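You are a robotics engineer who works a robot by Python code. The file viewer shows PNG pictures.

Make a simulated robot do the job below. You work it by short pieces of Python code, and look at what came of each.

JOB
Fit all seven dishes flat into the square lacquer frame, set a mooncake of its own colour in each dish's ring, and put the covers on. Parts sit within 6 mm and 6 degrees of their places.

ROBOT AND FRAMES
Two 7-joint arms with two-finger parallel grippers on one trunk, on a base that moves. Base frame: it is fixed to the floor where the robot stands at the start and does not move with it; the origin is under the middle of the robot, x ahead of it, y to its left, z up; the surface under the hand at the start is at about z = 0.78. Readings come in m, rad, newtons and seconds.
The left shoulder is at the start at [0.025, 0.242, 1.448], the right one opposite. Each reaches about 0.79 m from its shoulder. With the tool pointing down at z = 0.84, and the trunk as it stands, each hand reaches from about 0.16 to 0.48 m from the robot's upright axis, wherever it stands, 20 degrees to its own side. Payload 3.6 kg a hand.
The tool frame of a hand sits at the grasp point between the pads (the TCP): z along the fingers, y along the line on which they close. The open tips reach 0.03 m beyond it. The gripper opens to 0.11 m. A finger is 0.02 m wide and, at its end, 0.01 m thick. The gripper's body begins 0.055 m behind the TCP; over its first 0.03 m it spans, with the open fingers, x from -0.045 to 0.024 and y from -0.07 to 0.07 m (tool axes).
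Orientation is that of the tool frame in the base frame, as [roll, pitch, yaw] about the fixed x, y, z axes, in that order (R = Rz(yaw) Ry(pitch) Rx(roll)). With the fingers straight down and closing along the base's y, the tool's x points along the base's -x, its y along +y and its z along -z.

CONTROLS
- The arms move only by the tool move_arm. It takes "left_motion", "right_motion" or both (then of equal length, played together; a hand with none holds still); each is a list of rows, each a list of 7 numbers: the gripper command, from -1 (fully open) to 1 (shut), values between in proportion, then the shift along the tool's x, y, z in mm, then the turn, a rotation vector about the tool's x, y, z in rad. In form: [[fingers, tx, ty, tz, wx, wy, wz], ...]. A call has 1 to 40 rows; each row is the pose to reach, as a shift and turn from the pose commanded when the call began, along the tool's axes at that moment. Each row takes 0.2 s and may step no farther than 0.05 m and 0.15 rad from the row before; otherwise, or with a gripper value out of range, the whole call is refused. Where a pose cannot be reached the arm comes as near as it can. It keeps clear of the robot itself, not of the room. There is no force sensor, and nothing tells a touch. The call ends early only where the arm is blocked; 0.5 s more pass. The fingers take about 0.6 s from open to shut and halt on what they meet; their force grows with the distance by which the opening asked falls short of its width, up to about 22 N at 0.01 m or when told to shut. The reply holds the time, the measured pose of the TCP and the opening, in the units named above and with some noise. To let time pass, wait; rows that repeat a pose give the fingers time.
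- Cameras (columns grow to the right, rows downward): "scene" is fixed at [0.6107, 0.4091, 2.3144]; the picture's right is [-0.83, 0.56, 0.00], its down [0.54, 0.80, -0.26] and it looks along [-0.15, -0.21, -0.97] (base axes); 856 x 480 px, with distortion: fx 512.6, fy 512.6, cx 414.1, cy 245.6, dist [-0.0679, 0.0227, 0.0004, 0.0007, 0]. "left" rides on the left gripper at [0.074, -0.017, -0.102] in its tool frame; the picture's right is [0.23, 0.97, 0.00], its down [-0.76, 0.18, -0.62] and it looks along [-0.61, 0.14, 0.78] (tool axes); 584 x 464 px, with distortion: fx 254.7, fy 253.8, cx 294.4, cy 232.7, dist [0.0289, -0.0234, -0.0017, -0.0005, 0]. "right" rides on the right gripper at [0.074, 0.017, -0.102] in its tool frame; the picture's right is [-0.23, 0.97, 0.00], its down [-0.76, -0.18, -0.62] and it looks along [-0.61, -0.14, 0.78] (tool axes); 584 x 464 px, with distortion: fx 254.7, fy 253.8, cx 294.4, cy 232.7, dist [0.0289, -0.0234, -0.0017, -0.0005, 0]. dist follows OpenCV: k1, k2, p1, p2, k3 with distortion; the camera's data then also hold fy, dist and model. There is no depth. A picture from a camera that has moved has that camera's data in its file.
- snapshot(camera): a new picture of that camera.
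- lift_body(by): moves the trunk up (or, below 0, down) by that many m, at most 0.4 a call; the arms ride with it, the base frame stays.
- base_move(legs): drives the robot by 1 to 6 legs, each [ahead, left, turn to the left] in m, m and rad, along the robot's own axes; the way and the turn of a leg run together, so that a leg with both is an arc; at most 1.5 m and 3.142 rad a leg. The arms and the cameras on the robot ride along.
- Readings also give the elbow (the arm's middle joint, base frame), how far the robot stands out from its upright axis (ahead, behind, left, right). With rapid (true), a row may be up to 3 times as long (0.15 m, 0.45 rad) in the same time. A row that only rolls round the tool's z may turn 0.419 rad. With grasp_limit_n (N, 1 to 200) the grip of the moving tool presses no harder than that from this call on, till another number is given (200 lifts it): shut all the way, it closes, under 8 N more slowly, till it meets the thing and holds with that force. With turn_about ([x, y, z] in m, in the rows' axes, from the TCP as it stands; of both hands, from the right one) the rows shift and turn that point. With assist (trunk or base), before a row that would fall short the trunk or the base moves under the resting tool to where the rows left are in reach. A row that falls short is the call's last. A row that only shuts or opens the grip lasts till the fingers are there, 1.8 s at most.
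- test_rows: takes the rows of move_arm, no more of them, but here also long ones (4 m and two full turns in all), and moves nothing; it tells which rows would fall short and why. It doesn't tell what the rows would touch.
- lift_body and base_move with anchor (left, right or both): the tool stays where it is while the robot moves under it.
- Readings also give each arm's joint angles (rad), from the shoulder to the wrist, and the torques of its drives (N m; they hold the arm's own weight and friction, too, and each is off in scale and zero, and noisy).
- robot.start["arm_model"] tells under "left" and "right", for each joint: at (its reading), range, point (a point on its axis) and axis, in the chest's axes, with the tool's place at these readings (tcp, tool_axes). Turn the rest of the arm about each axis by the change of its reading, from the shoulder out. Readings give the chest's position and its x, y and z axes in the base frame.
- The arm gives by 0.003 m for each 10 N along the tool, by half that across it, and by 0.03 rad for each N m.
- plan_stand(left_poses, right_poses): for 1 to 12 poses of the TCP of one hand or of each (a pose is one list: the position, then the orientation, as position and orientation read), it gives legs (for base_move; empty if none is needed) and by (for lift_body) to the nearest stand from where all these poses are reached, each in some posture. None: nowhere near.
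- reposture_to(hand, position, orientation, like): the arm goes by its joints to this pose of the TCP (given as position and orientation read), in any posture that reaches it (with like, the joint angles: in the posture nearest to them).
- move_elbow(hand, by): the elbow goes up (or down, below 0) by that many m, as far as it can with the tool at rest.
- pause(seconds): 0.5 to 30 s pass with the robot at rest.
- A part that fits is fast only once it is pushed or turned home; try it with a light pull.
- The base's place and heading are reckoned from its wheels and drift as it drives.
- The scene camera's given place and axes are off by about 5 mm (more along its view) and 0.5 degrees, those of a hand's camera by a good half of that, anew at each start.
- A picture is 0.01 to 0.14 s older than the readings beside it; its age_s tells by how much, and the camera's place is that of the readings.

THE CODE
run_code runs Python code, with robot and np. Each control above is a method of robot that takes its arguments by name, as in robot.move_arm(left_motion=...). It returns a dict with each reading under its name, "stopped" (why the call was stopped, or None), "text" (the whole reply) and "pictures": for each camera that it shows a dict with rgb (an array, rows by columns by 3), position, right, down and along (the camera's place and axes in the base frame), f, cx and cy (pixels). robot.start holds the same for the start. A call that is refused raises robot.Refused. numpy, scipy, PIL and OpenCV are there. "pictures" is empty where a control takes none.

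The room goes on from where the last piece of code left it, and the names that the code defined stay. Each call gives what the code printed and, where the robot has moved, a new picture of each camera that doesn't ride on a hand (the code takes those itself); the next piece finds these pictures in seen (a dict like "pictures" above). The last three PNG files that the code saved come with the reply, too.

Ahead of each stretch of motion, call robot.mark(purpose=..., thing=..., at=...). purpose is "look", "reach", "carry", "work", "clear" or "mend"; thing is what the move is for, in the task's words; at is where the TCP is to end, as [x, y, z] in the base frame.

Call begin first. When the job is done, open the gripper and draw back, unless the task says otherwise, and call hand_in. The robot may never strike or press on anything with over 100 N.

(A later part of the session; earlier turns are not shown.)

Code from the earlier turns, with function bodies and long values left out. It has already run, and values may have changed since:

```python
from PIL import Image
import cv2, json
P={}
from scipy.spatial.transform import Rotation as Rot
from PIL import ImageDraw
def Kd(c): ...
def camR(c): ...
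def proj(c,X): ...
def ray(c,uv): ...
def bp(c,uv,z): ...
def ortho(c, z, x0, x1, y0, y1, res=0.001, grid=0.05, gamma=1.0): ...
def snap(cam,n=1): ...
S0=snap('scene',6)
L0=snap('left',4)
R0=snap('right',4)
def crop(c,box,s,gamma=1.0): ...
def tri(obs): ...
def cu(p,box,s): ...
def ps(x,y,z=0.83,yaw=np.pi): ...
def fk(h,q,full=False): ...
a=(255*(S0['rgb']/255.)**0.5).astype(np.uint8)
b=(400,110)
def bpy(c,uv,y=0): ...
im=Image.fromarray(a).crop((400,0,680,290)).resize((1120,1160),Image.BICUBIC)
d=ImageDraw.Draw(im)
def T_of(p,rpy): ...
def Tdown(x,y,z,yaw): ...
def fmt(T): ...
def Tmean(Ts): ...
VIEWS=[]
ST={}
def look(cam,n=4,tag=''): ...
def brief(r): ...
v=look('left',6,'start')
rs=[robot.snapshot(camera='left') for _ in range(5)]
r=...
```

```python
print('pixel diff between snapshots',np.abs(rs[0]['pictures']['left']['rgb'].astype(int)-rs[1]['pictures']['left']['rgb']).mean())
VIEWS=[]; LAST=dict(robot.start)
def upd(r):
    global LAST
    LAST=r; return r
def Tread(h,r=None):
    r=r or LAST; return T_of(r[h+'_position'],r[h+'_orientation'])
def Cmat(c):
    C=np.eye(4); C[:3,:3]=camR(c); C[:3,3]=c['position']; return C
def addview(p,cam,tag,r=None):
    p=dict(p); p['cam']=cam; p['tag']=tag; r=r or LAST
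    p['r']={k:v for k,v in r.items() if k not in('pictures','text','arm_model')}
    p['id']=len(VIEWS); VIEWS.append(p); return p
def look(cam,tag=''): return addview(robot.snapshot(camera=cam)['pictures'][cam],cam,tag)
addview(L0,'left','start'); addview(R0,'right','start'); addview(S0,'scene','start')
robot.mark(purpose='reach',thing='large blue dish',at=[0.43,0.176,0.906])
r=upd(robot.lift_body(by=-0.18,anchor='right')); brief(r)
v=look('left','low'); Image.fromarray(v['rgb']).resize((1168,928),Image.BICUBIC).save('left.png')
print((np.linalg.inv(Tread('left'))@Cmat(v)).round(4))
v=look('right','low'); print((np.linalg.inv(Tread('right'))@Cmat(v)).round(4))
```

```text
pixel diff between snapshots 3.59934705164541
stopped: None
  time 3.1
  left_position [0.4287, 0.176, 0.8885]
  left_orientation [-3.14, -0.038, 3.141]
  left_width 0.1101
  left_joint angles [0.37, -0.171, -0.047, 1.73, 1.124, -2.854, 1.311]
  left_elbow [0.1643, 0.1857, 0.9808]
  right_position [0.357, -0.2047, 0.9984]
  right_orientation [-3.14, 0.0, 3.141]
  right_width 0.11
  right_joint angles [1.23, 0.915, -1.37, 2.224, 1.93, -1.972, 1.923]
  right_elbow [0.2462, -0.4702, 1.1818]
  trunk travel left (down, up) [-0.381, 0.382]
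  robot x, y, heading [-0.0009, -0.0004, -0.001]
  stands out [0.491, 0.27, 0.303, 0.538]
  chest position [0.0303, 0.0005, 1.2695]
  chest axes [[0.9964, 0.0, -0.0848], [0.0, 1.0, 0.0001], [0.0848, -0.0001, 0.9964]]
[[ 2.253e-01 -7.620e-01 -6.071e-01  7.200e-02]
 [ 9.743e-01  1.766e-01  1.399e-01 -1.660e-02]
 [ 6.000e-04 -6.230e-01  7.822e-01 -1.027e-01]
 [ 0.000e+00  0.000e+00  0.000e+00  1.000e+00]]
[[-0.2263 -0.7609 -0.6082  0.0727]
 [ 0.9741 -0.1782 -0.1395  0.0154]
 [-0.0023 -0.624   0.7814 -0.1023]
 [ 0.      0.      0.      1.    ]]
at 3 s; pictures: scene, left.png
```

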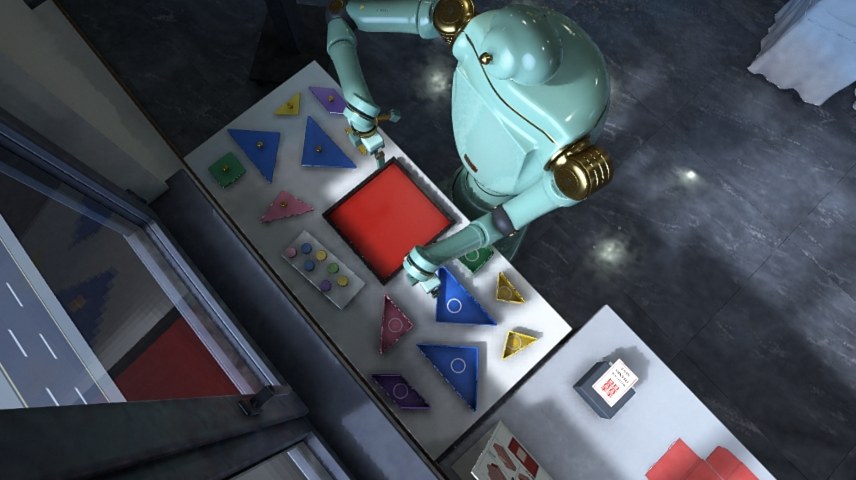

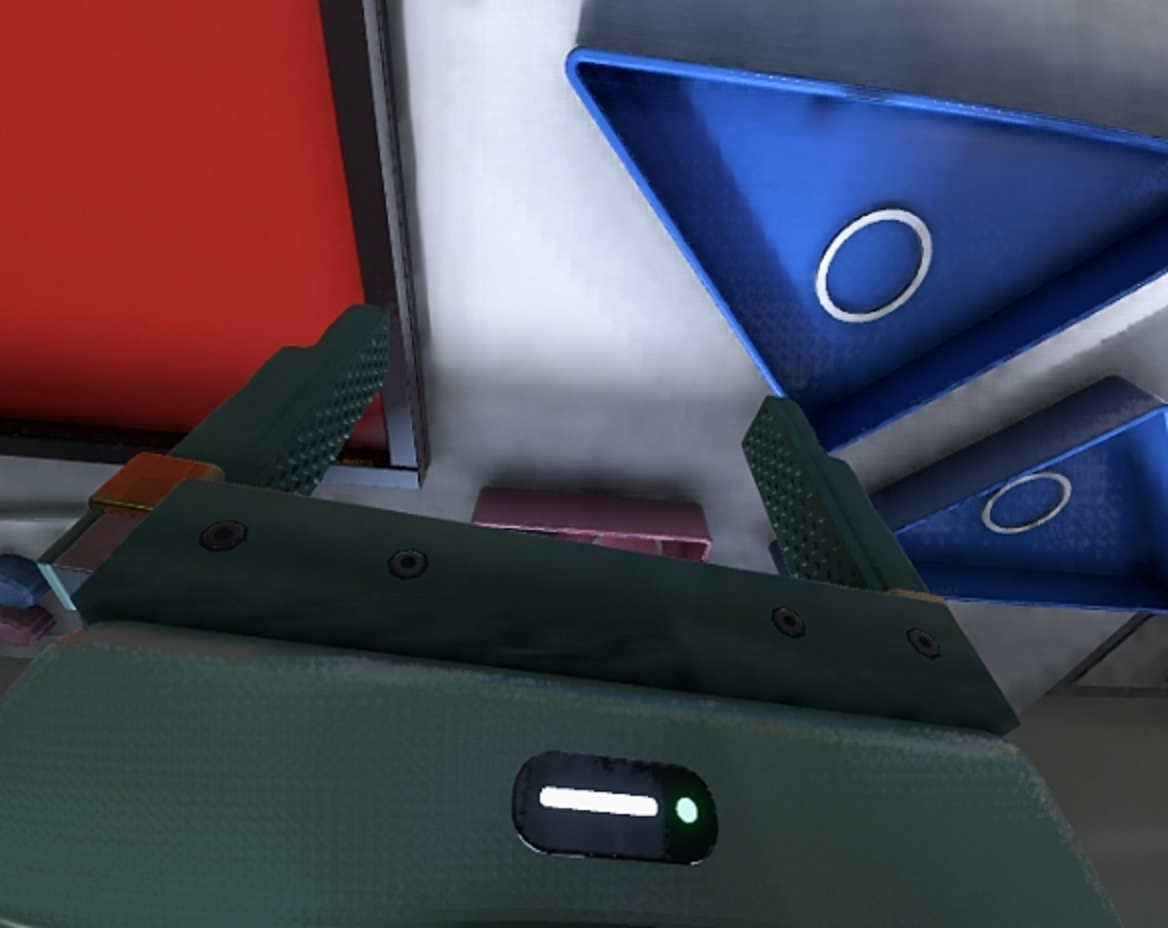

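```python
src = r'''
from scipy.optimize import least_squares
from scipy.ndimage import map_coordinates, gaussian_filter1d
def tri_(h): return np.array([[-h/2,0],[h/2,0],[0,h/2]])-[0,h/6]
s2=np.sqrt(2)
SH={'L':tri_(4),'M':tri_(2*s2),'S':tri_(2),'Q':np.array([[-1,-1],[1,-1],[1,1],[-1,1]])*s2/2,'P':np.array([[0,0],[2,0],[3,1],[1,1]])-np.array([1.5,.5])}
def inset(V,g):
    n=len(V); E=np.roll(V,-1,0)-V; E=E/np.linalg.norm(E,axis=1)[:,None]; N=np.c_[E[:,1],-E[:,0]]
    d=(N*V).sum(1)-g
    return np.array([np.linalg.solve([N[i-1],N[i]],[d[i-1],d[i]]) for i in range(n)]),N
def incentre(V):
    if len(V)!=3: return V.mean(0)
    l=np.array([np.linalg.norm(V[(i+1)%3]-V[(i+2)%3]) for i in range(3)]); return (l[:,None]*V).sum(0)/l.sum()
def SE(x):
    T=np.eye(4); T[:3,:3]=Rot.from_rotvec(x[3:6]).as_matrix(); T[:3,3]=x[:3]; return T
def ap(T,X): return np.asarray(X)@T[:3,:3].T+T[:3,3]
def Tz(x,y,z,yaw): return T_of([x,y,z],[0,0,yaw])
def viewC(v,X):
    C=Cmat(v) if '_C' not in v else v['_C']; v['_C']=C
    return C@SE(X['cam_'+v['cam']])@SE(X.get('view%d'%v['id'],np.zeros(6)))
def vcam(v,X=None):
    C=viewC(v,X or PX); c=dict(v); c.pop('_C',None); c.update(position=C[:3,3],right=C[:3,0],down=C[:3,1],along=C[:3,2]); return c
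def projC(v,C,W):
    Y=(W-C[:3,3])@C[:3,:3]; x=Y[:,0]/Y[:,2]; y=Y[:,1]/Y[:,2]; k1,k2,p1,p2,k3=v['dist']
    r2=x*x+y*y; d=1+k1*r2+k2*r2*r2
    uv=np.c_[v['f']*(x*d+2*p1*x*y+p2*(r2+2*x*x))+v['cx'],v['fy']*(y*d+p1*(r2+2*y*y)+2*p2*x*y)+v['cy']]
    uv[(Y[:,2]<0.01)|(r2>3.0)]=-1e3
    return uv
# object instance: key -> dict(kind, shape, col, base)   pose in PX[key] = x,y,yaw (resting) or 6 values (free, about T0)
def objT(k,X):
    o=OB[k]; x=X[k]
    if len(x)==6: return o['T0']@SE(x)
    z=X['z0'][0]+{'table':0,'frame':X['fb'][0],'dish':X['fb'][0]+X['H'][0]-X['plug'][0]}[o['base']]
    return Tz(x[0],x[1],z,x[2])
def curves(k,X):
    o=OB[k]; out={}
    def poly(nm,V,N,z):
        for i in range(len(V)): out[nm,i]=('line',np.r_[V[i],z],np.r_[V[(i+1)%len(V)],z],N[i])
    if o['kind']=='dish':
        V0=SH[o['shape']]*X['a'][0]; V,N=inset(V0,X['g'][0])
        poly('top',V,N,X['H'][0]); poly('bot',V,N,0.0)
        Vi,_=inset(V0,X['g'][0]+X['t'][0]); poly('in',Vi,N,X['H'][0])
        c=incentre(V0); out['ro',0]=('circ',np.r_[c,X['rz'][0]],X['ro'][0]); out['ri',0]=('circ',np.r_[c,X['rz'][0]],X['ri'][0])
    elif o['kind']=='frame':
        sq=np.array([[-1,-1],[1,-1],[1,1],[-1,1.]]); V,N=inset(sq*X['Wo'][0],0)
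        poly('top',V,N,X['fh'][0]); poly('bot',V,N,0.0); poly('in',sq*X['Wi'][0],N,X['fh'][0])
    elif o['kind']=='cover':
        V,N=inset(SH[o['shape']]*X['a'][0],X['gc'][0]); poly('top',V,N,X['ch'][0]); poly('bot',V,N,X['plug'][0])
    return out
def cpts(c,s):
    if c[0]=='line': return c[1]+s[:,None]*(c[2]-c[1])
    return c[1]+c[2]*np.c_[np.cos(2*np.pi*s),np.sin(2*np.pi*s),0*s]
def hsv(v):
    if '_h' not in v: v['_h']=cv2.cvtColor(cv2.GaussianBlur(v['rgb'],(0,0),0.7),cv2.COLOR_RGB2HSV).astype(float); v['_g']=cv2.GaussianBlur(v['rgb'].astype(np.float32),(0,0),0.6)
    return v['_h']
HUE={'blue':(110,9,90),'yellow':(25,8,80),'green':(73,9,60),'pink':(168,9,45),'purple':(134,10,55)}
def iscol(h,col):
    if col=='frame': return np.ones(len(h),bool)
    m,dm,s=HUE[col]; return (np.abs((h[:,0]-m+90)%180-90)<=dm)&(h[:,1]>=s)
def box_hit(o,W,lo,hi):
    D=W-o; D[np.abs(D)<1e-9]=1e-9; t1=(lo-o)/D; t2=(hi-o)/D
    a=np.minimum(t1,t2).max(1); b=np.maximum(t1,t2).min(1); return (a<b)&(b>0)&(a<1)
MOUNT={h:None for h in('left','right')}
for h,sg in(('left',1),('right',-1)):
    al=np.array([-0.6075,0.1405*sg,0.7818]); rt=np.array([0.2258*sg,0.9742,0]); rt-=al*(rt@al); al/=np.linalg.norm(al); rt/=np.linalg.norm(rt)
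    M=np.eye(4); M[:3,:3]=np.c_[rt,np.cross(al,rt),al]; M[:3,3]=[0.074,-0.017*sg,-0.102]; MOUNT[h]=M
def occl(v,C,W,X,k,others):
    bad=np.zeros(len(W),bool)
    if v['cam']!='scene':
        h=v['cam']; Mc=MOUNT[h]@SE(X['cam_'+h]); Wt=ap(Mc@np.linalg.inv(C),W); o=Mc[:3,3]; w=v['r'][h+'_width']/2
        for sg in(1,-1):
            for (y0,y1,z0,z1,xx) in((w-0.003,w+0.013,0.0,0.033,0.013),(w-0.003,w+0.021,-0.06,0.013,0.014)):
                ys=sorted([sg*y0,sg*y1]); bad|=box_hit(o,Wt,np.array([-xx,ys[0],z0]),np.array([xx,ys[1],z1]))
        bad|=box_hit(o,Wt,np.array([-0.045,-0.078,-0.09]),np.array([0.026,0.078,-0.05]))
    else:
        for h in('left','right'):
            Ti=np.linalg.inv(Tread(h,v['r'])); bad|=box_hit(ap(Ti,C[:3,3]),ap(Ti,W),np.array([-0.06,-0.085,-0.25]),np.array([0.11,0.085,0.035]))
            wr=ap(Tread(h,v['r']),[0,0,-0.19]); el=np.array(v['r'][h+'_elbow']); sh=np.array(v['r']['chest position'])+np.array([0.02,0.24 if h=='left' else -0.24,0])@np.array(v['r']['chest axes'])
            D=W-C[:3,3]; D/=np.linalg.norm(D,axis=1)[:,None]
            for A,B in((wr,el),(el,sh)):
                for s in np.linspace(0,1,12):
                    q=A+s*(B-A)-C[:3,3]; bad|=np.linalg.norm(q-(D@q)[:,None]*D,axis=1)<0.06
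    for j in others:
        oj=OB[j]; Ti=np.linalg.inv(objT(j,X)); o=ap(Ti,C[:3,3]); Wl=ap(Ti,W); D=Wl-o
        if oj['kind']=='frame':
            if j==k: continue
            t=(X['fh'][0]-o[2])/D[:,2]; Q=o+t[:,None]*D; bad|=(t<1)&(np.abs(Q[:,:2]).max(1)>X['Wi'][0]-0.0015)&(np.abs(Wl[:,:2]).max(1)<X['Wo'][0]+0.001); continue
        if oj['kind'] not in('dish','cover') or j==k: continue
        V,N=inset(SH[oj['shape']]*X['a'][0],X['g'][0]-0.001); Ht=X['H'][0] if oj['kind']=='dish' else X['ch'][0]
        NN=np.r_[np.c_[N,np.zeros(len(N))],[[0,0,1],[0,0,-1]]]; dd=np.r_[(N*V).sum(1),Ht+0.0005,0]
        den=D@NN.T; den[np.abs(den)<1e-12]=1e-12; t=(dd-NN@o)/den
        a=np.where(den<0,t,-1e9).max(1); b=np.where(den>0,t,1e9).min(1); bad|=(a<b)&(a<1)&(b>0)
    return bad
def assoc(v,keys,X,win,others=None,inner=False):
    C=viewC(v,X); Hh=hsv(v); G=v['_g']; obs=[]; others=others if others is not None else keys
    for k in keys:
        o=OB[k]; T=objT(k,X); cl=ap(np.linalg.inv(T),C[:3,3]); cs=curves(k,X)
        for key,c in cs.items():
            nm=key[0]
            if c[0]=='line':
                dside=(cl[:2]-c[1][:2])@c[3]; outside=dside>0; L=np.linalg.norm(c[2]-c[1])
                if nm=='top' and outside and not (inner and o['kind']=='dish'): continue
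                if nm=='bot' and (not outside or (o['kind']=='frame' ) ): continue
                if nm=='bot' and o['base']=='frame': continue
                if nm=='in' and (not outside or o['kind']=='dish' and not inner): continue
                m=0.016/L if o['kind']!='frame' else 0.004/L
                s=np.linspace(m,1-m,max(5,int(L/0.005))); W=ap(T,cpts(c,s)); tg=T[:3,:3]@(c[2]-c[1])/L; nr=T[:3,:3]@np.r_[c[3],0]
                Wt=W+1e-4*tg; Wn=W+1e-3*nr*(-1 if nm=='in' else 1)
            else:
                s=np.arange(24)/24; W=ap(T,cpts(c,s)); Wt=ap(T,cpts(c,s+1e-3)); Wn=ap(T,cpts((c[0],c[1],c[2]+(1e-3 if nm=='ro' else -1e-3)),s))
            uv=projC(v,C,W); t=projC(v,C,Wt)-uv; ok=(uv[:,0]>win+4)&(uv[:,0]<G.shape[1]-win-5)&(uv[:,1]>win+4)&(uv[:,1]<G.shape[0]-win-5)
            if not ok.any(): continue
            ok&=~occl(v,C,W,X,k,others)
            if c[0]=='circ':
                Wl=cpts(c,s); D=Wl-cl; Q=cl+((X['H'][0]-cl[2])/D[:,2])[:,None]*D
                V,N=inset(SH[o['shape']]*X['a'][0],X['g'][0]+X['t'][0]+0.002); ok&=((Q[:,:2]@N.T)<(N*V).sum(1)).all(1)
                if v['cam']=='scene': ok[:]=False
            if not ok.any(): continue
            s=s[ok];uv=uv[ok];t=t[ok]; t/=np.linalg.norm(t,axis=1)[:,None]; n=np.c_[t[:,1],-t[:,0]]
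            dn=((projC(v,C,Wn[ok])-uv)*n).sum(1); n*=np.sign(dn)[:,None]
            d=np.arange(-win-1,win+1.01,0.25)
            prof=0
            for e in(-1.5,0,1.5):
                Pp=uv[:,None,:]+d[None,:,None]*n[:,None,:]+e*t[:,None,:]*(c[0]=='line')
                prof=prof+np.stack([map_coordinates(G[...,ch],[Pp[...,1],Pp[...,0]],order=1,mode='nearest') for ch in range(3)],-1)/3
            g=gaussian_filter1d(prof,2.0,axis=1,order=1)*4
            if c[0]=='circ': sc=-g.min(2) if False else -g[...,{'blue':0,'yellow':2,'green':0,'pink':1,'purple':1}[o['col']]]
            elif o['kind']=='frame':
                sc=(g[...,0]-0.5*(g[...,1]+g[...,2])) if nm=='in' else np.linalg.norm(g,axis=2)
            else:
                sc=np.linalg.norm(g,axis=2)
                if nm=='in' or (nm=='top' and outside): sc=-g.sum(2)/1.7
                elif not inner:
                    cv_=np.array({'blue':[-.7,-.1,.7],'yellow':[.5,.3,-.8],'green':[-.7,.7,0],'pink':[.7,-.7,0],'purple':[.2,-.8,.6]}[o['col']]); cv_=cv_-cv_.mean()
                    sc=np.where(g@cv_<0,sc,0)
            sc=sc*np.exp(-0.5*(d/(1.2*win))**2); sc[:,:4]=0; sc[:,-4:]=0
            j=sc.argmax(1); ii=np.arange(len(j)); good=(j>4)&(j<len(d)-5)&(sc[ii,j]>4)
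            jm=np.clip(j,1,len(d)-2); y0,y1,y2=sc[ii,jm-1],sc[ii,jm],sc[ii,jm+1]; off=d[jm]+0.25*np.clip(0.5*(y0-y2)/(y0-2*y1+y2-1e-9),-1,1)
            pm=uv+off[:,None]*n
            if c[0]=='line' and o['kind']!='frame':
                q=np.round(pm-2.0*n).astype(int); good&=iscol(Hh[q[:,1],q[:,0]],o['col'])
            if good.sum()>=2: obs.append(dict(v=v,k=k,key=key,s=s[good],pm=pm[good],n=n[good]))
    return obs
def resid(obs,X):
    Cs={};Ts={};cs={};out=[]
    for ob in obs:
        v=ob['v'];k=ob['k']
        if v['id'] not in Cs: Cs[v['id']]=viewC(v,X)
        if k not in Ts: Ts[k]=objT(k,X); cs[k]=curves(k,X)
        uv=projC(v,Cs[v['id']],ap(Ts[k],cpts(cs[k][ob['key']],ob['s'])))
        out.append(((uv-ob['pm'])*ob['n']).sum(1))
    return out
def solve(obs,free,X,extra=None,nfev=12):
    # free: name -> (prior mean or None, sigma)
    names=list(free); x0=np.concatenate([X[n] for n in names]); sl={};i=0
    for n in names: sl[n]=slice(i,i+len(X[n])); i+=len(X[n])
    mu=np.concatenate([X[n] if free[n][0] is None else np.broadcast_to(free[n][0],X[n].shape) for n in names]); sg=np.concatenate([np.broadcast_to(free[n][1],X[n].shape) for n in names])
    wts=np.concatenate([np.full(len(ob['s']),min(1,np.sqrt(6/len(ob['s'])))/0.35) for ob in obs])
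    def mk(x):
        Y=dict(X)
        for n in names: Y[n]=x[sl[n]]
        return Y
    def f(x):
        Y=mk(x); r=np.concatenate(resid(obs,Y)); r=np.sign(r)*0.6*np.sqrt(np.log1p((r/0.6)**2))
        return np.r_[r*wts,(x-mu)/sg,extra(Y) if extra else []]
    x=x0.copy()
    for it in range(nfev):
        r=f(x); J=np.stack([(f(x+1e-6*e)-r)/1e-6 for e in np.eye(len(x))],1); A=J.T@J; dx=-np.linalg.solve(A,J.T@r); st=1
        while st>0.05 and (f(x+st*dx)**2).sum()>(r**2).sum(): st/=2
        x=x+st*dx
        if np.abs(st*dx).max()<2e-5: break
    sd=np.sqrt(np.diag(np.linalg.inv(A)))
    for n in names: X[n]=x[sl[n]].copy()
    return {n:sd[sl[n]] for n in names}
def overlay(v,keys,X=None,obs=None,s=2,box=None,gamma=0.7):
    X=X or PX; Hh,Ww=v['rgb'].shape[:2]; box=box or (0,0,Ww,Hh); im=crop(v,box,s,gamma); d=ImageDraw.Draw(im); C=viewC(v,X)
    tf=lambda uv:(uv+.5-np.array(box[:2]))*s-.5
    for k in keys:
        T=objT(k,X)
        for key,c in curves(k,X).items():
            uv=projC(v,C,ap(T,cpts(c,np.linspace(0,1,41))))
            col={'top':(0,255,0),'bot':(255,160,0),'in':(0,255,255)}.get(key[0],(255,0,255))
            for i in range(0,40,2):
                if uv[i:i+2].min()>-500: d.line([tuple(p) for p in tf(uv[i:i+2])],fill=col)
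    for ob in obs or []:
        if ob['v'] is v:
            for p in tf(ob['pm']): d.ellipse([p[0]-1.5,p[1]-1.5,p[0]+1.5,p[1]+1.5],fill=(255,255,255),outline=(255,0,0))
    return im
'''
exec(src)
A=lambda *x: np.array(x,float); rad=np.radians
PX={'cam_left':np.zeros(6),'cam_right':np.zeros(6),'cam_scene':np.zeros(6),'z0':A(0.778),'a':A(0.0675),'g':A(0.002),'t':A(0.003),'H':A(0.029),'rz':A(0.004),'ro':A(0.022),'ri':A(0.018),'Wo':A(0.1485),'Wi':A(0.1365),'fh':A(0.025),'fb':A(0.012),'gc':A(0.002),'ch':A(0.008),'plug':A(0.004)}
OB={}
def addobj(k,kind,shape,col,x,y,yaw,base='table'): OB[k]=dict(kind=kind,shape=shape,col=col,base=base); PX[k]=A(x,y,rad(yaw))
addobj('F','frame',None,'frame',0.403,-0.047,-82.3)
for t in [('b1','L','blue',0.381,0.285,-82.6),('b2','L','blue',0.487,0.438,97.2),('pk','M','pink',0.57,0.233,50.9),('y1','S','yellow',0.23,0.34,-88.5),('y2','S','yellow',0.302,0.478,174.3),('gr','Q','green',0.246,0.189,-82),('pu','P','purple',0.659,0.401,-81.7)]: addobj(t[0],'dish',*t[1:])
for t in [('cbA','L','blue',0.448,-0.373,-82.9),('cbB','L','blue',0.616,-0.495,95.7),('cpk','M','pink',0.648,-0.267,159.7),('cgr','Q','green',0.741,-0.487,-84),('cyA','S','yellow',0.33,-0.338,90),('cyB','S','yellow',0.455,-0.568,10.4),('cpu','P','purple',0.332,-0.512,-85)]: addobj(t[0],'cover',*t[1:])
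def lookn(cam,tag='',n=5): return addview(snap(cam,n),cam,tag)
VIEWS[3]['rgb']=snap('left',5)['rgb']; VIEWS[4]['rgb']=snap('right',5)['rgb']
for i in range(3): VIEWS[i]['r']={k:v for k,v in robot.start.items() if k not in('pictures','text','arm_model')}
lookn('scene','low')
ALL=list(OB)
overlay(VIEWS[3],ALL).save('left.png'); overlay(VIEWS[4],ALL).save('right.png'); overlay(VIEWS[5],ALL,s=3,box=(180,50,590,440)).save('s.png')
```

```text
at 3 s; pictures: left.png, right.png, s.png
```

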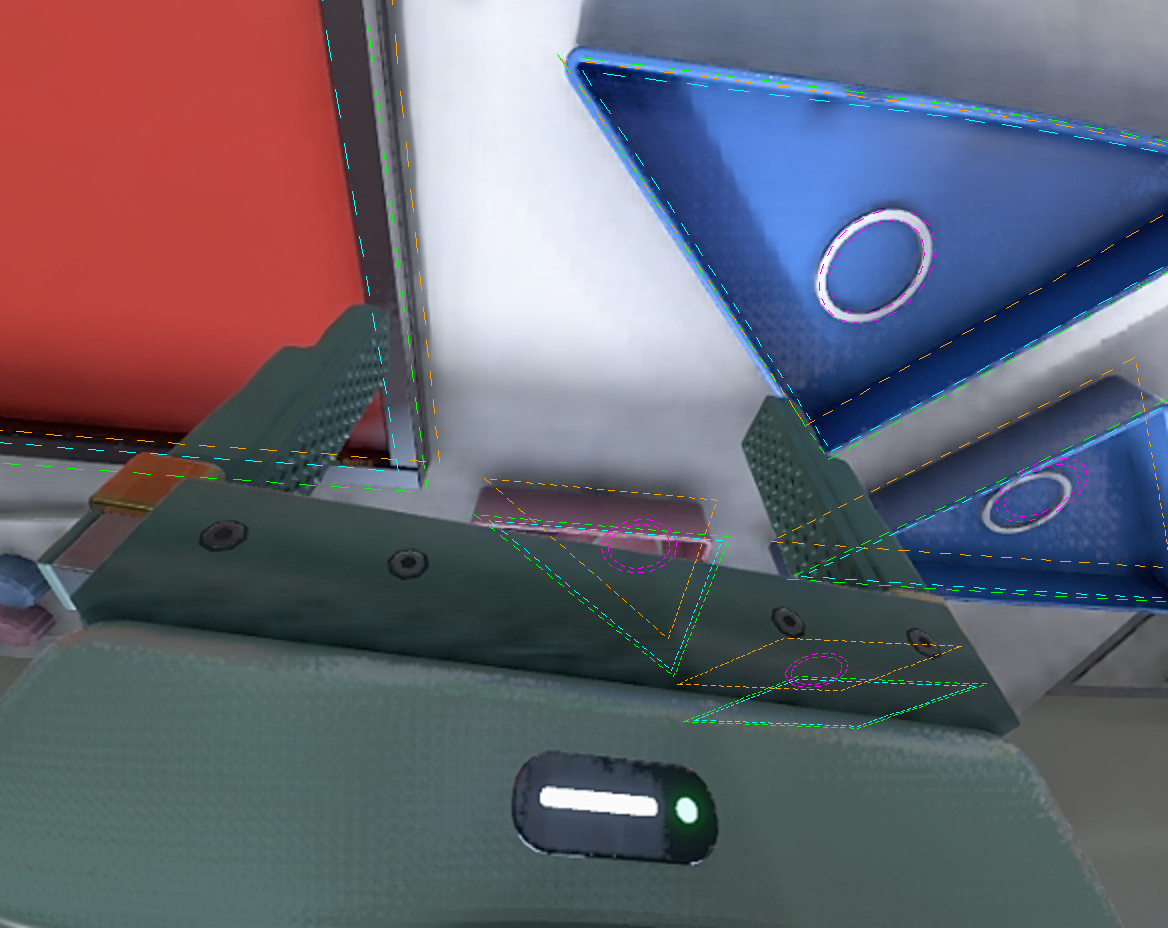

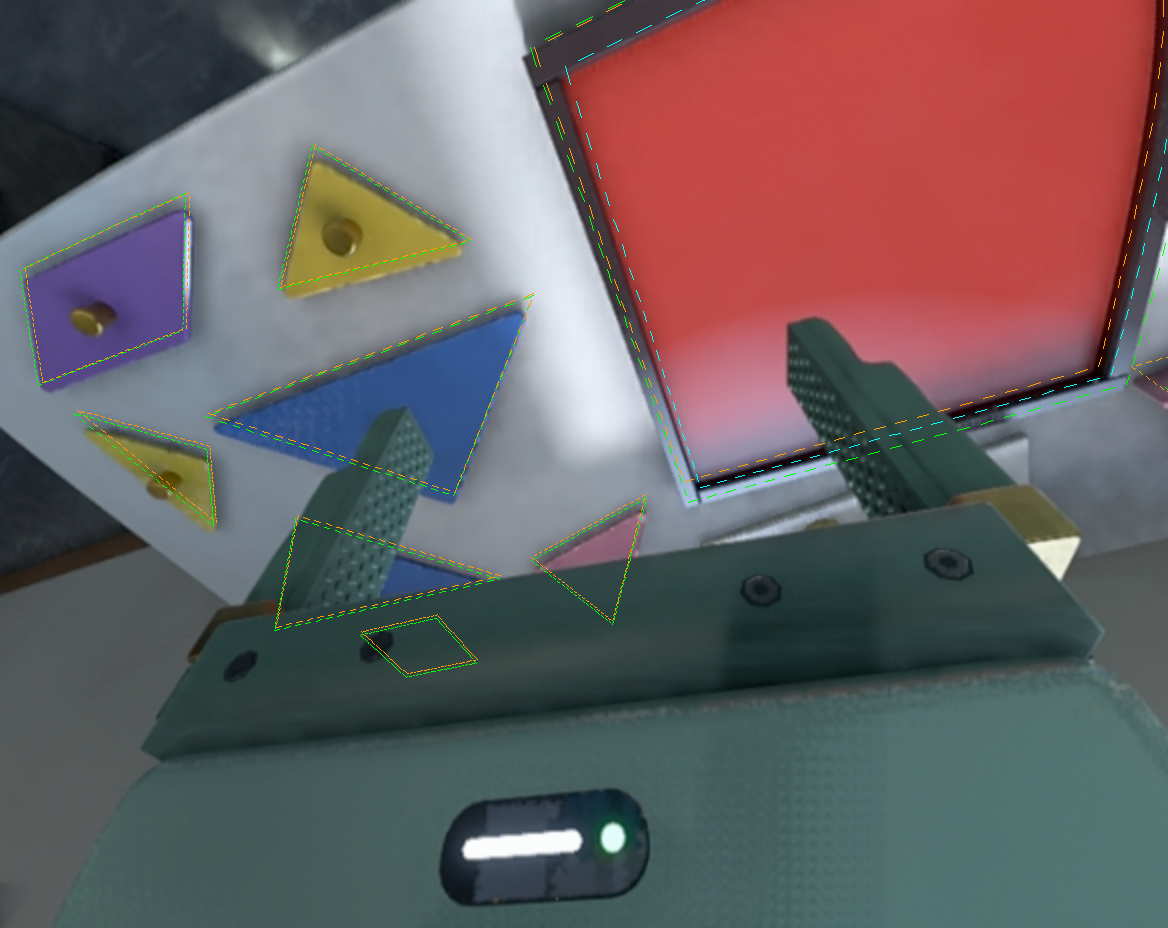

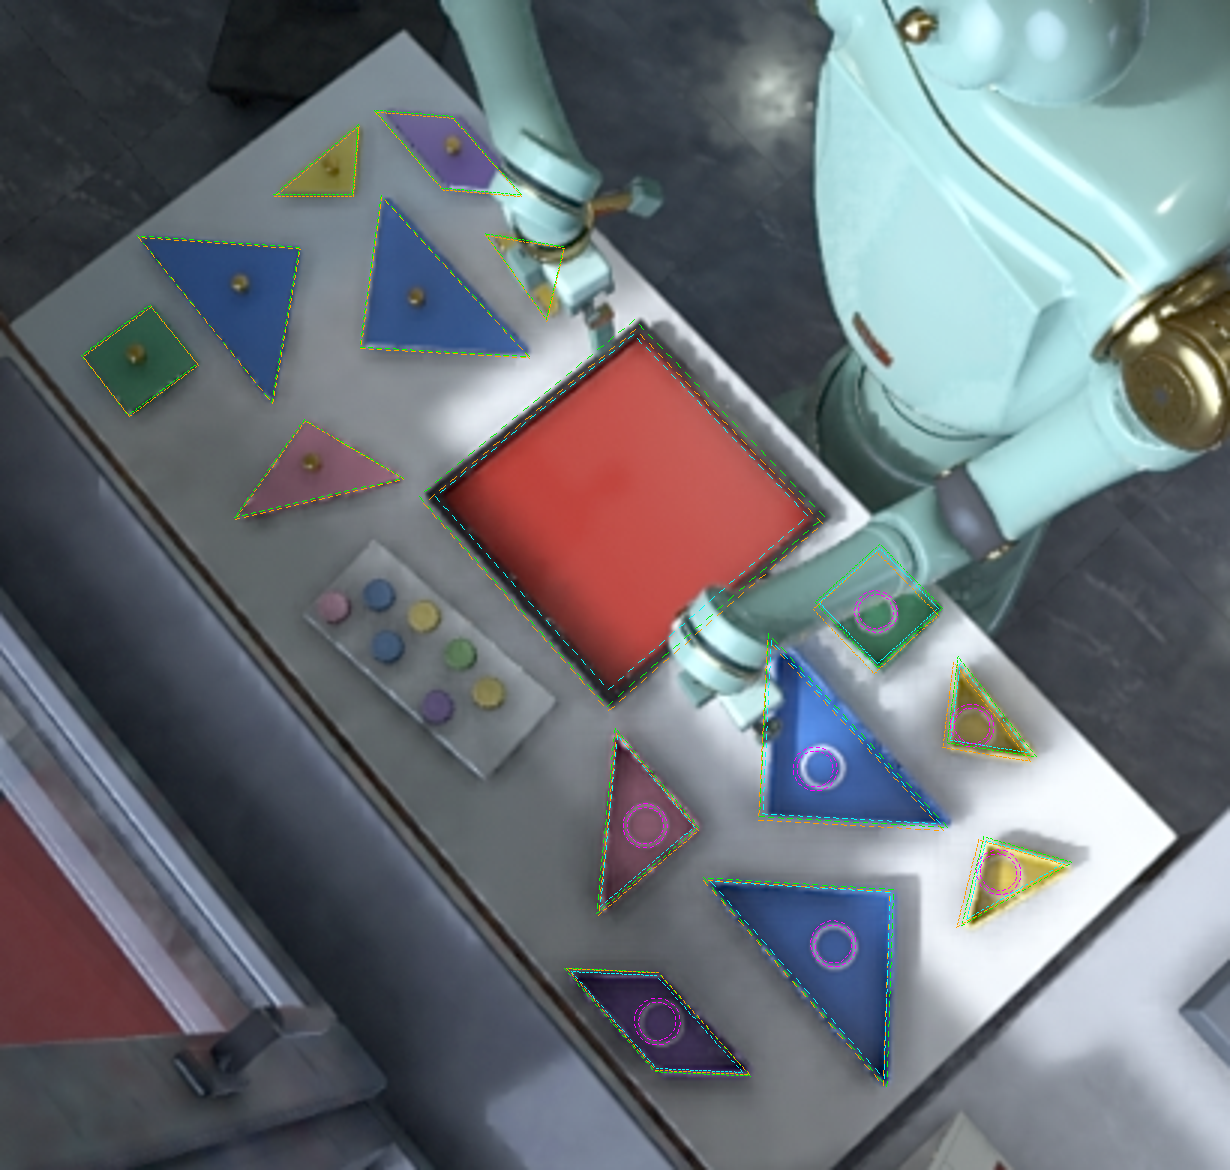

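```python
import time
def camprior(c): return (np.zeros(6), A(.003,.003,.003,.005,.005,.005) if c!='scene' else A(.005,.005,.01,.009,.009,.009))
VS=A(.0007,.0007,.0007,.0012,.0012,.0012)
SHP={'z0':(0.78,.01),'a':(0.0675,.003),'g':(0.002,.002),'H':(0.03,.005),'rz':(0.004,.002),'ro':(0.022,.003),'ri':(0.018,.003),'Wo':(0.149,.005),'Wi':(0.137,.005),'fh':(0.022,.008),'gc':(0.002,.002),'ch':(0.009,.003),'plug':(0.004,.002)}
VK={}   # view id -> keys seen there
def ba(vids,wins,shape=True,cams=True,keys=None,verbose=True,extra=None):
    for win in wins:
        obs=[]
        for i in vids:
            v=VIEWS[i]; w=max(2,win/2) if v['cam']=='scene' else win
            obs+=assoc(v,VK[i],PX,int(w))
        free={}
        for k in sorted(set(o['k'] for o in obs)):
            if keys is None or k in keys: free[k]=(None,A(.02,.02,.1) if len(PX[k])==3 else A(.01,.01,.01,.1,.1,.1))
        if cams:
            for c in set(VIEWS[i]['cam'] for i in vids): free['cam_'+c]=camprior(c)
        for i in vids:
            if VIEWS[i]['cam']!='scene': PX.setdefault('view%d'%i,np.zeros(6)); free['view%d'%i]=(np.zeros(6),VS)
        if shape: free.update(SHP)
        sd=solve(obs,free,PX,extra=extra,nfev=5)
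    if verbose:
        rr=resid(obs,PX)
        for i in vids:
            r=np.concatenate([x for x,o in zip(rr,obs) if o['v']['id']==i] or [np.zeros(1)]); print('view',i,VIEWS[i]['cam'],len(r),'med|r| %.2f'%np.median(np.abs(r)),(PX.get('view%d'%i,np.zeros(6))*1000).round(1))
        for n in free:
            if n.startswith('view'): continue
            if n in OB and len(PX[n])==3: print(n,(PX[n][:2]*1000).round(1),np.degrees(PX[n][2]).round(2),'sd',(sd[n][:2]*1000).round(1),np.degrees(sd[n][2]).round(2))
            else: print(n,(PX[n]*1000).round(2),'sd',(sd[n]*1000).round(2))
    return obs
for i in range(6): VK[i]=list(ALL)
t0=time.time(); obs=ba(range(6),[9,9,6,4,3]); print(time.time()-t0)
overlay(VIEWS[3],ALL,obs=obs).save('left.png'); overlay(VIEWS[4],ALL,obs=obs).save('right.png'); overlay(VIEWS[0],ALL,obs=obs).save('s.png')
```

```text
view 0 left 678 med|r| 0.25 [-1.1 -0.6 -0.5  0.3 -0.8  1.3]
view 1 right 317 med|r| 0.17 [-0.1  1.   0.3 -0.6  0.1  0. ]
view 2 scene 1088 med|r| 0.23 [0. 0. 0. 0. 0. 0.]
view 3 left 224 med|r| 0.20 [ 1.1  0.5  0.6 -1.3  0.9 -1.7]
view 4 right 319 med|r| 0.18 [ 0.1 -0.8 -0.4  1.1  0.1  0.8]
view 5 scene 1084 med|r| 0.24 [0. 0. 0. 0. 0. 0.]
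F [406.4 -47.3] -82.75 sd [2. 2.] 0.18
b1 [381.3 283.6] -83.19 sd [2.1 2.2] 0.19
b2 [495.5 436.8] 97.4 sd [2.4 2.6] 0.22
cbA [ 453.6 -375.7] -82.98 sd [2.4 2.6] 0.21
cbB [ 626. -494.] 95.74 sd [2.8 3.1] 0.28
cgr [ 749.1 -487.4] -83.78 sd [3.  3.2] 0.74
cpk [ 655.4 -266.6] 159.42 sd [2.5 2.5] 0.28
cpu [ 335.5 -511.2] -84.94 sd [2.5 3. ] 0.22
cyB [ 462.4 -571.7] 10.22 sd [2.7 3.2] 0.36
gr [252.6 188.5] -88.74 sd [2.3 2.2] 1.54
pk [576.8 230.2] 52.89 sd [2.3 2.2] 0.3
pu [663.2 402. ] -79.09 sd [2.6 2.6] 0.27
y1 [237.  339.3] -87.18 sd [2.3 2.4] 0.69
y2 [308.5 479.5] 175.79 sd [2.5 2.7] 0.48
cam_scene [-2.58  4.2   8.32  0.23 -4.27 -0.75] sd [3.75 3.87 5.29 2.53 2.41 3.05]
cam_left [  1.23  -1.8    0.18 -16.87   2.04  -7.22] sd [2.   2.06 2.05 1.46 2.26 2.57]
cam_right [ 0.6   3.65 -1.43  8.01  3.98 13.84] sd [2.1  2.11 2.08 2.6  2.25 2.53]
z0 [778.21] sd [2.51]
a [71.21] sd [0.37]
g [6.09] sd [0.19]
H [31.27] sd [0.34]
rz [7.61] sd [0.25]
ro [21.53] sd [0.12]
ri [18.05] sd [0.11]
Wo [149.95] sd [0.59]
Wi [135.89] sd [0.53]
fh [18.89] sd [0.89]
gc [4.05] sd [0.21]
ch [6.38] sd [0.95]
plug [3.79] sd [0.92]
124.24283528327942
at 3 s; pictures: left.png, right.png, s.png
```

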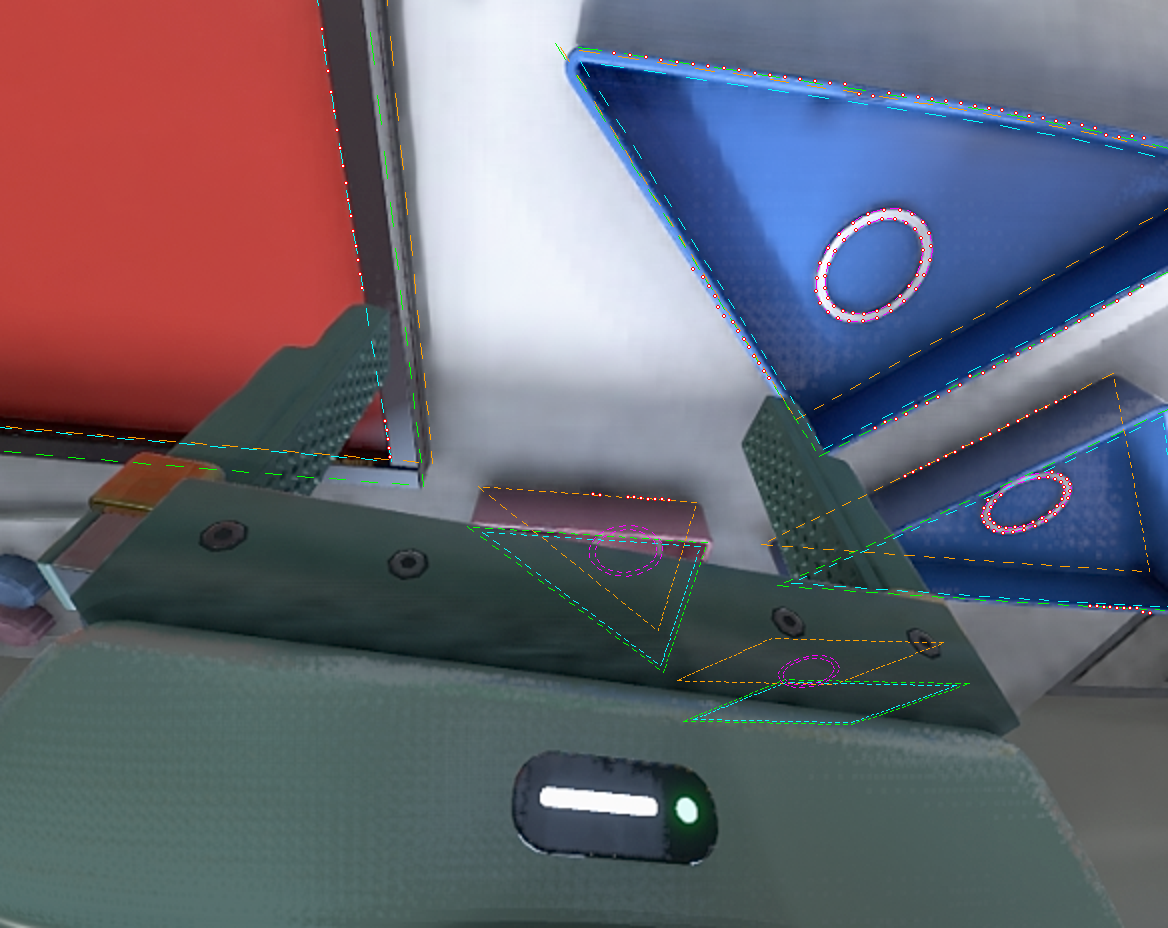

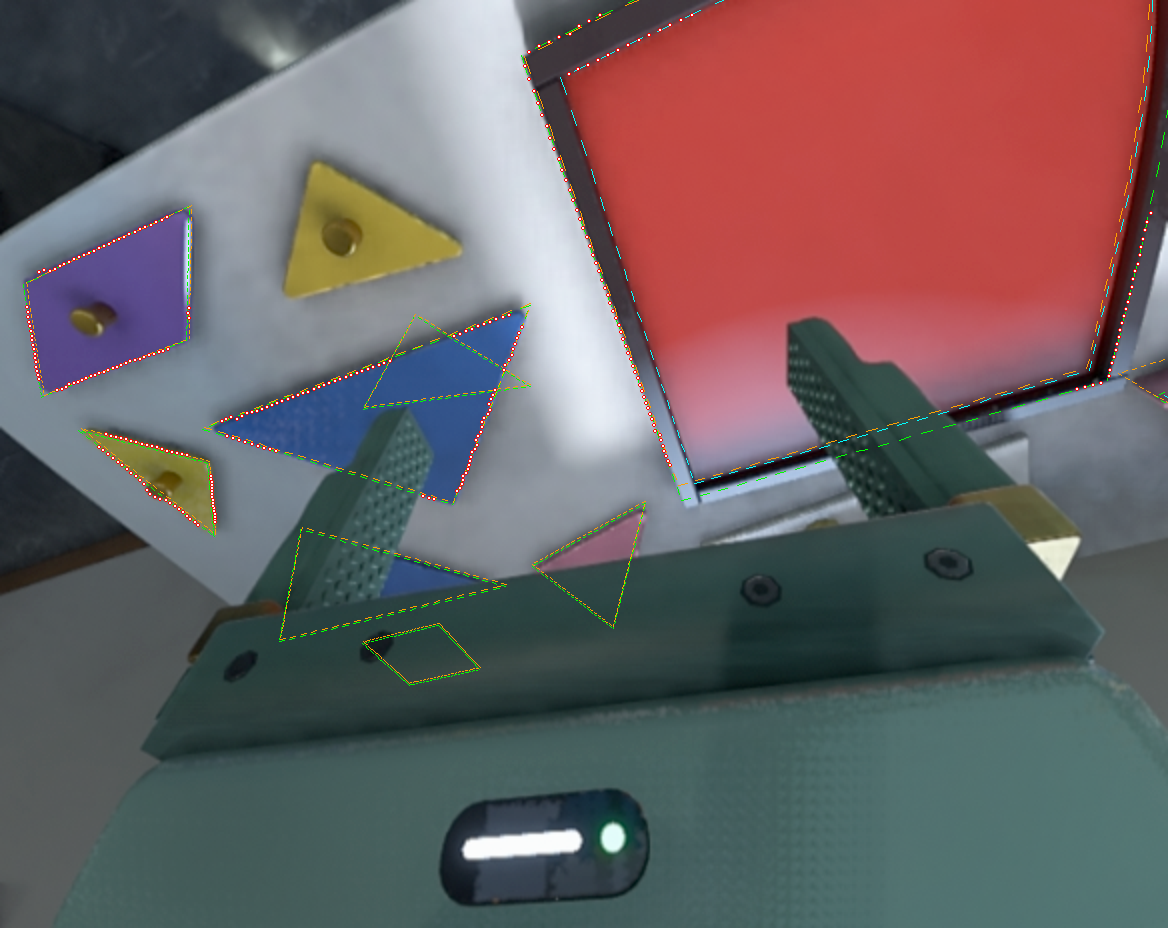

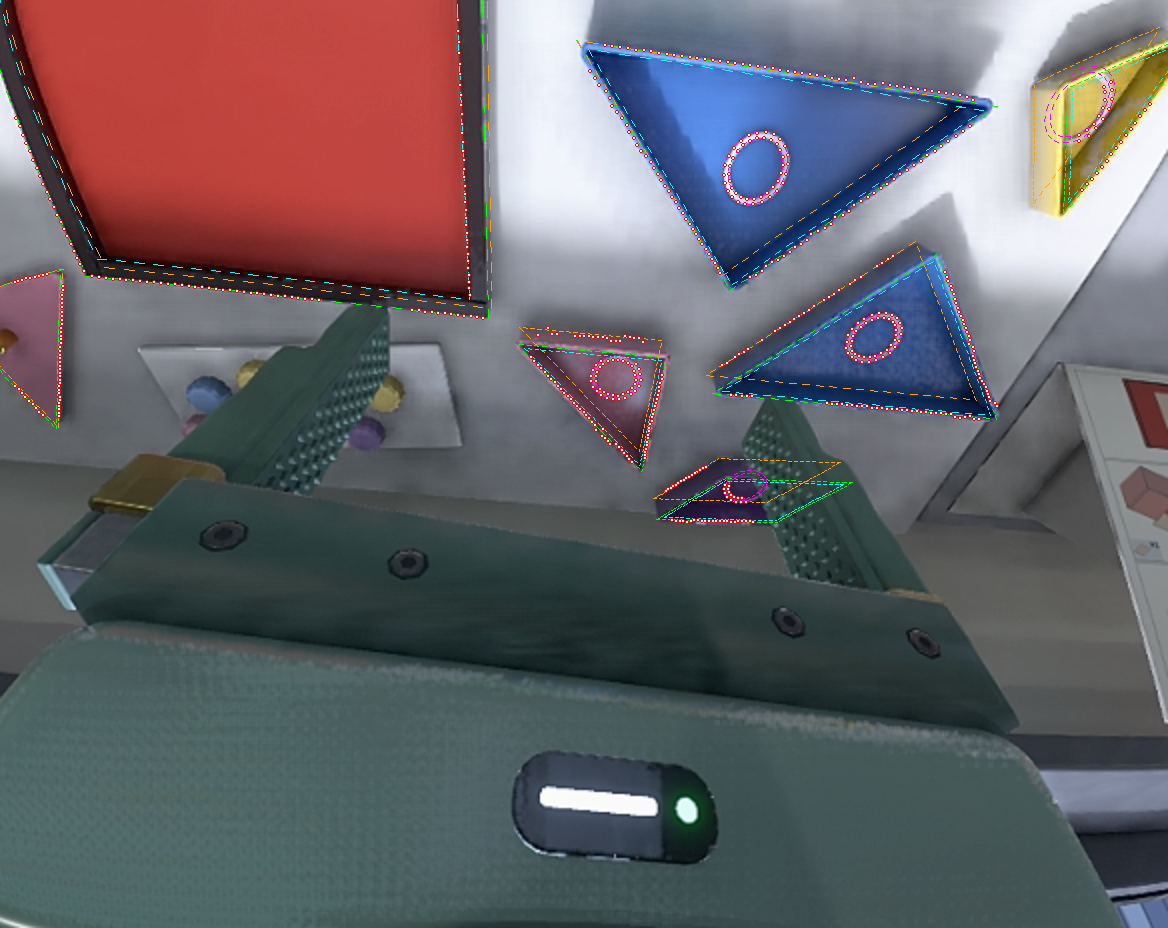

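```python
src=src.replace("""                    sc=np.where(g@cv_<0,sc,0)
""","""                    cg=-(g@cv_)*np.exp(-0.5*(d/(1.5*win))**2); cg[:,:4]=0; cg[:,-4:]=0; jc=cg.argmax(1)
                    sc=np.where((np.abs(d[None,:]-d[jc][:,None])<=1.3)&(cg.max(1)[:,None]>2),sc,0)
""")
src=src.replace("good=(j>4)&(j<len(d)-5)&(sc[ii,j]>4)","good=(j>4)&(j<len(d)-5)&(sc[ii,j]>4); good&=(sc[ii,np.clip(j-1,0,None)]>0)&(sc[ii,np.clip(j+1,0,len(d)-1)]>0)")
src+=r'''
def solve(obs,free,X,extra=None,nfev=12):
    names=list(free); x0=np.concatenate([X[n] for n in names]); sl={};i=0
    for n in names: sl[n]=slice(i,i+len(X[n])); i+=len(X[n])
    mu=np.concatenate([X[n] if free[n][0] is None else np.broadcast_to(free[n][0],X[n].shape) for n in names]); sg=np.concatenate([np.broadcast_to(free[n][1],X[n].shape) for n in names])
    wts=np.concatenate([np.full(len(ob['s']),min(1,np.sqrt(6/len(ob['s'])))/0.35*ob.get('w',1)) for ob in obs])
    st=np.cumsum([0]+[len(o['s']) for o in obs]); NN=st[-1]
    pm=np.concatenate([o['pm'] for o in obs]); nn=np.concatenate([o['n'] for o in obs])
    vid=np.concatenate([np.full(len(o['s']),o['v']['id']) for o in obs]); ks=sorted(set(o['k'] for o in obs))
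    kid=np.concatenate([np.full(len(o['s']),ks.index(o['k'])) for o in obs]); vs={o['v']['id']:o['v'] for o in obs}
    vi={i:np.where(vid==i)[0] for i in vs}; ki={k:np.where(kid==j)[0] for j,k in enumerate(ks)}
    def local(Y):
        cache={}; out=[]
        for o in obs:
            kk=(OB[o['k']]['kind'],OB[o['k']]['shape'])
            if kk not in cache: cache[kk]=curves(o['k'],Y)
            out.append(cpts(cache[kk][o['key']],o['s']))
        return np.concatenate(out)
    def world(Y,Lc,only=None,W=None):
        W=np.zeros((NN,3)) if W is None else W.copy()
        for k in only or ks: W[ki[k]]=ap(objT(k,Y),Lc[ki[k]])
        return W
    def res(Y,W,only=None,r=None,Cs=None):
        r=np.zeros(NN) if r is None else r.copy()
        for i in (vs if only is None else only):
            ix=vi[i]; r[ix]=((projC(vs[i],Cs[i] if Cs else viewC(vs[i],Y),W[ix])-pm[ix])*nn[ix]).sum(1)
        return r
    def mk(x):
        Y=dict(X)
        for n in names: Y[n]=x[sl[n]]
        return Y
    x=x0.copy()
    for it in range(nfev):
        Y=mk(x); Lc=local(Y); W=world(Y,Lc); Cs={i:viewC(vs[i],Y) for i in vs}; r=res(Y,W,Cs=Cs); J=np.zeros((NN,len(x)))
        ex=np.asarray(extra(Y)) if extra else np.zeros(0); Je=np.zeros((len(ex),len(x)))
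        for n in names:
            for j in range(sl[n].start,sl[n].stop):
                xx=x.copy(); xx[j]+=1e-6; Z=mk(xx)
                if n in OB: r2=res(Z,world(Z,Lc,[n],W),set(vid[ki[n]]),r,Cs) if n in ki else r
                elif n.startswith('view'): r2=res(Z,W,[i for i in vs if n=='view%d'%i],r)
                elif n.startswith('cam_'): r2=res(Z,W,[i for i in vs if n=='cam_'+vs[i]['cam']],r)
                else: r2=res(Z,world(Z,local(Z)),Cs=Cs)
                J[:,j]=(r2-r)/1e-6
                if extra: Je[:,j]=(np.asarray(extra(Z))-ex)/1e-6
        dx=np.zeros(len(x))
        for c in ([4,3,2,1.5,1,1,.7,.7,.7,.7] if it==0 else [.7]*5):
            rl=r+J@dx; w=wts**2/(1+(rl/c)**2); Am=J.T@(J*w[:,None])+np.diag(1/sg**2)+Je.T@Je
            dx=-np.linalg.solve(Am,J.T@(w*r)+(x-mu)/sg**2+Je.T@ex)
        x=x+dx
        if np.abs(dx).max()<1e-4: break
    sd=np.sqrt(np.diag(np.linalg.inv(Am)))
    for n in names: X[n]=x[sl[n]].copy()
    return {n:sd[sl[n]] for n in names}
'''
exec(src)
def fingers_overlay(v,box,s,X=None):
    h=v['cam']; Mc=MOUNT[h]@(SE(X['cam_'+h]) if X else np.eye(4)); w=v['r'][h+'_width']/2; im=crop(v,box,s,0.45); d=ImageDraw.Draw(im)
    for sg in(1,-1):
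        for pts in ([[.01,w,-.04],[.01,w,.03],[-.01,w,.03],[-.01,w,-.04]],[[.01,w,.03],[.01,w+.01,.03],[.01,w+.01,.01],[.01,w+.015,.01],[.01,w+.015,0]]):
            uv=(projC(v,Mc,np.array(pts)*[1,sg,1])+.5-box[:2])*s-.5; d.line([tuple(p) for p in uv],fill=(255,255,0))
    return im
fingers_overlay(VIEWS[0],(90,130,480,310),4).save('left.png'); fingers_overlay(VIEWS[1],(110,130,500,320),4).save('right.png')
```

```text
at 3 s; pictures: left.png, right.png
```

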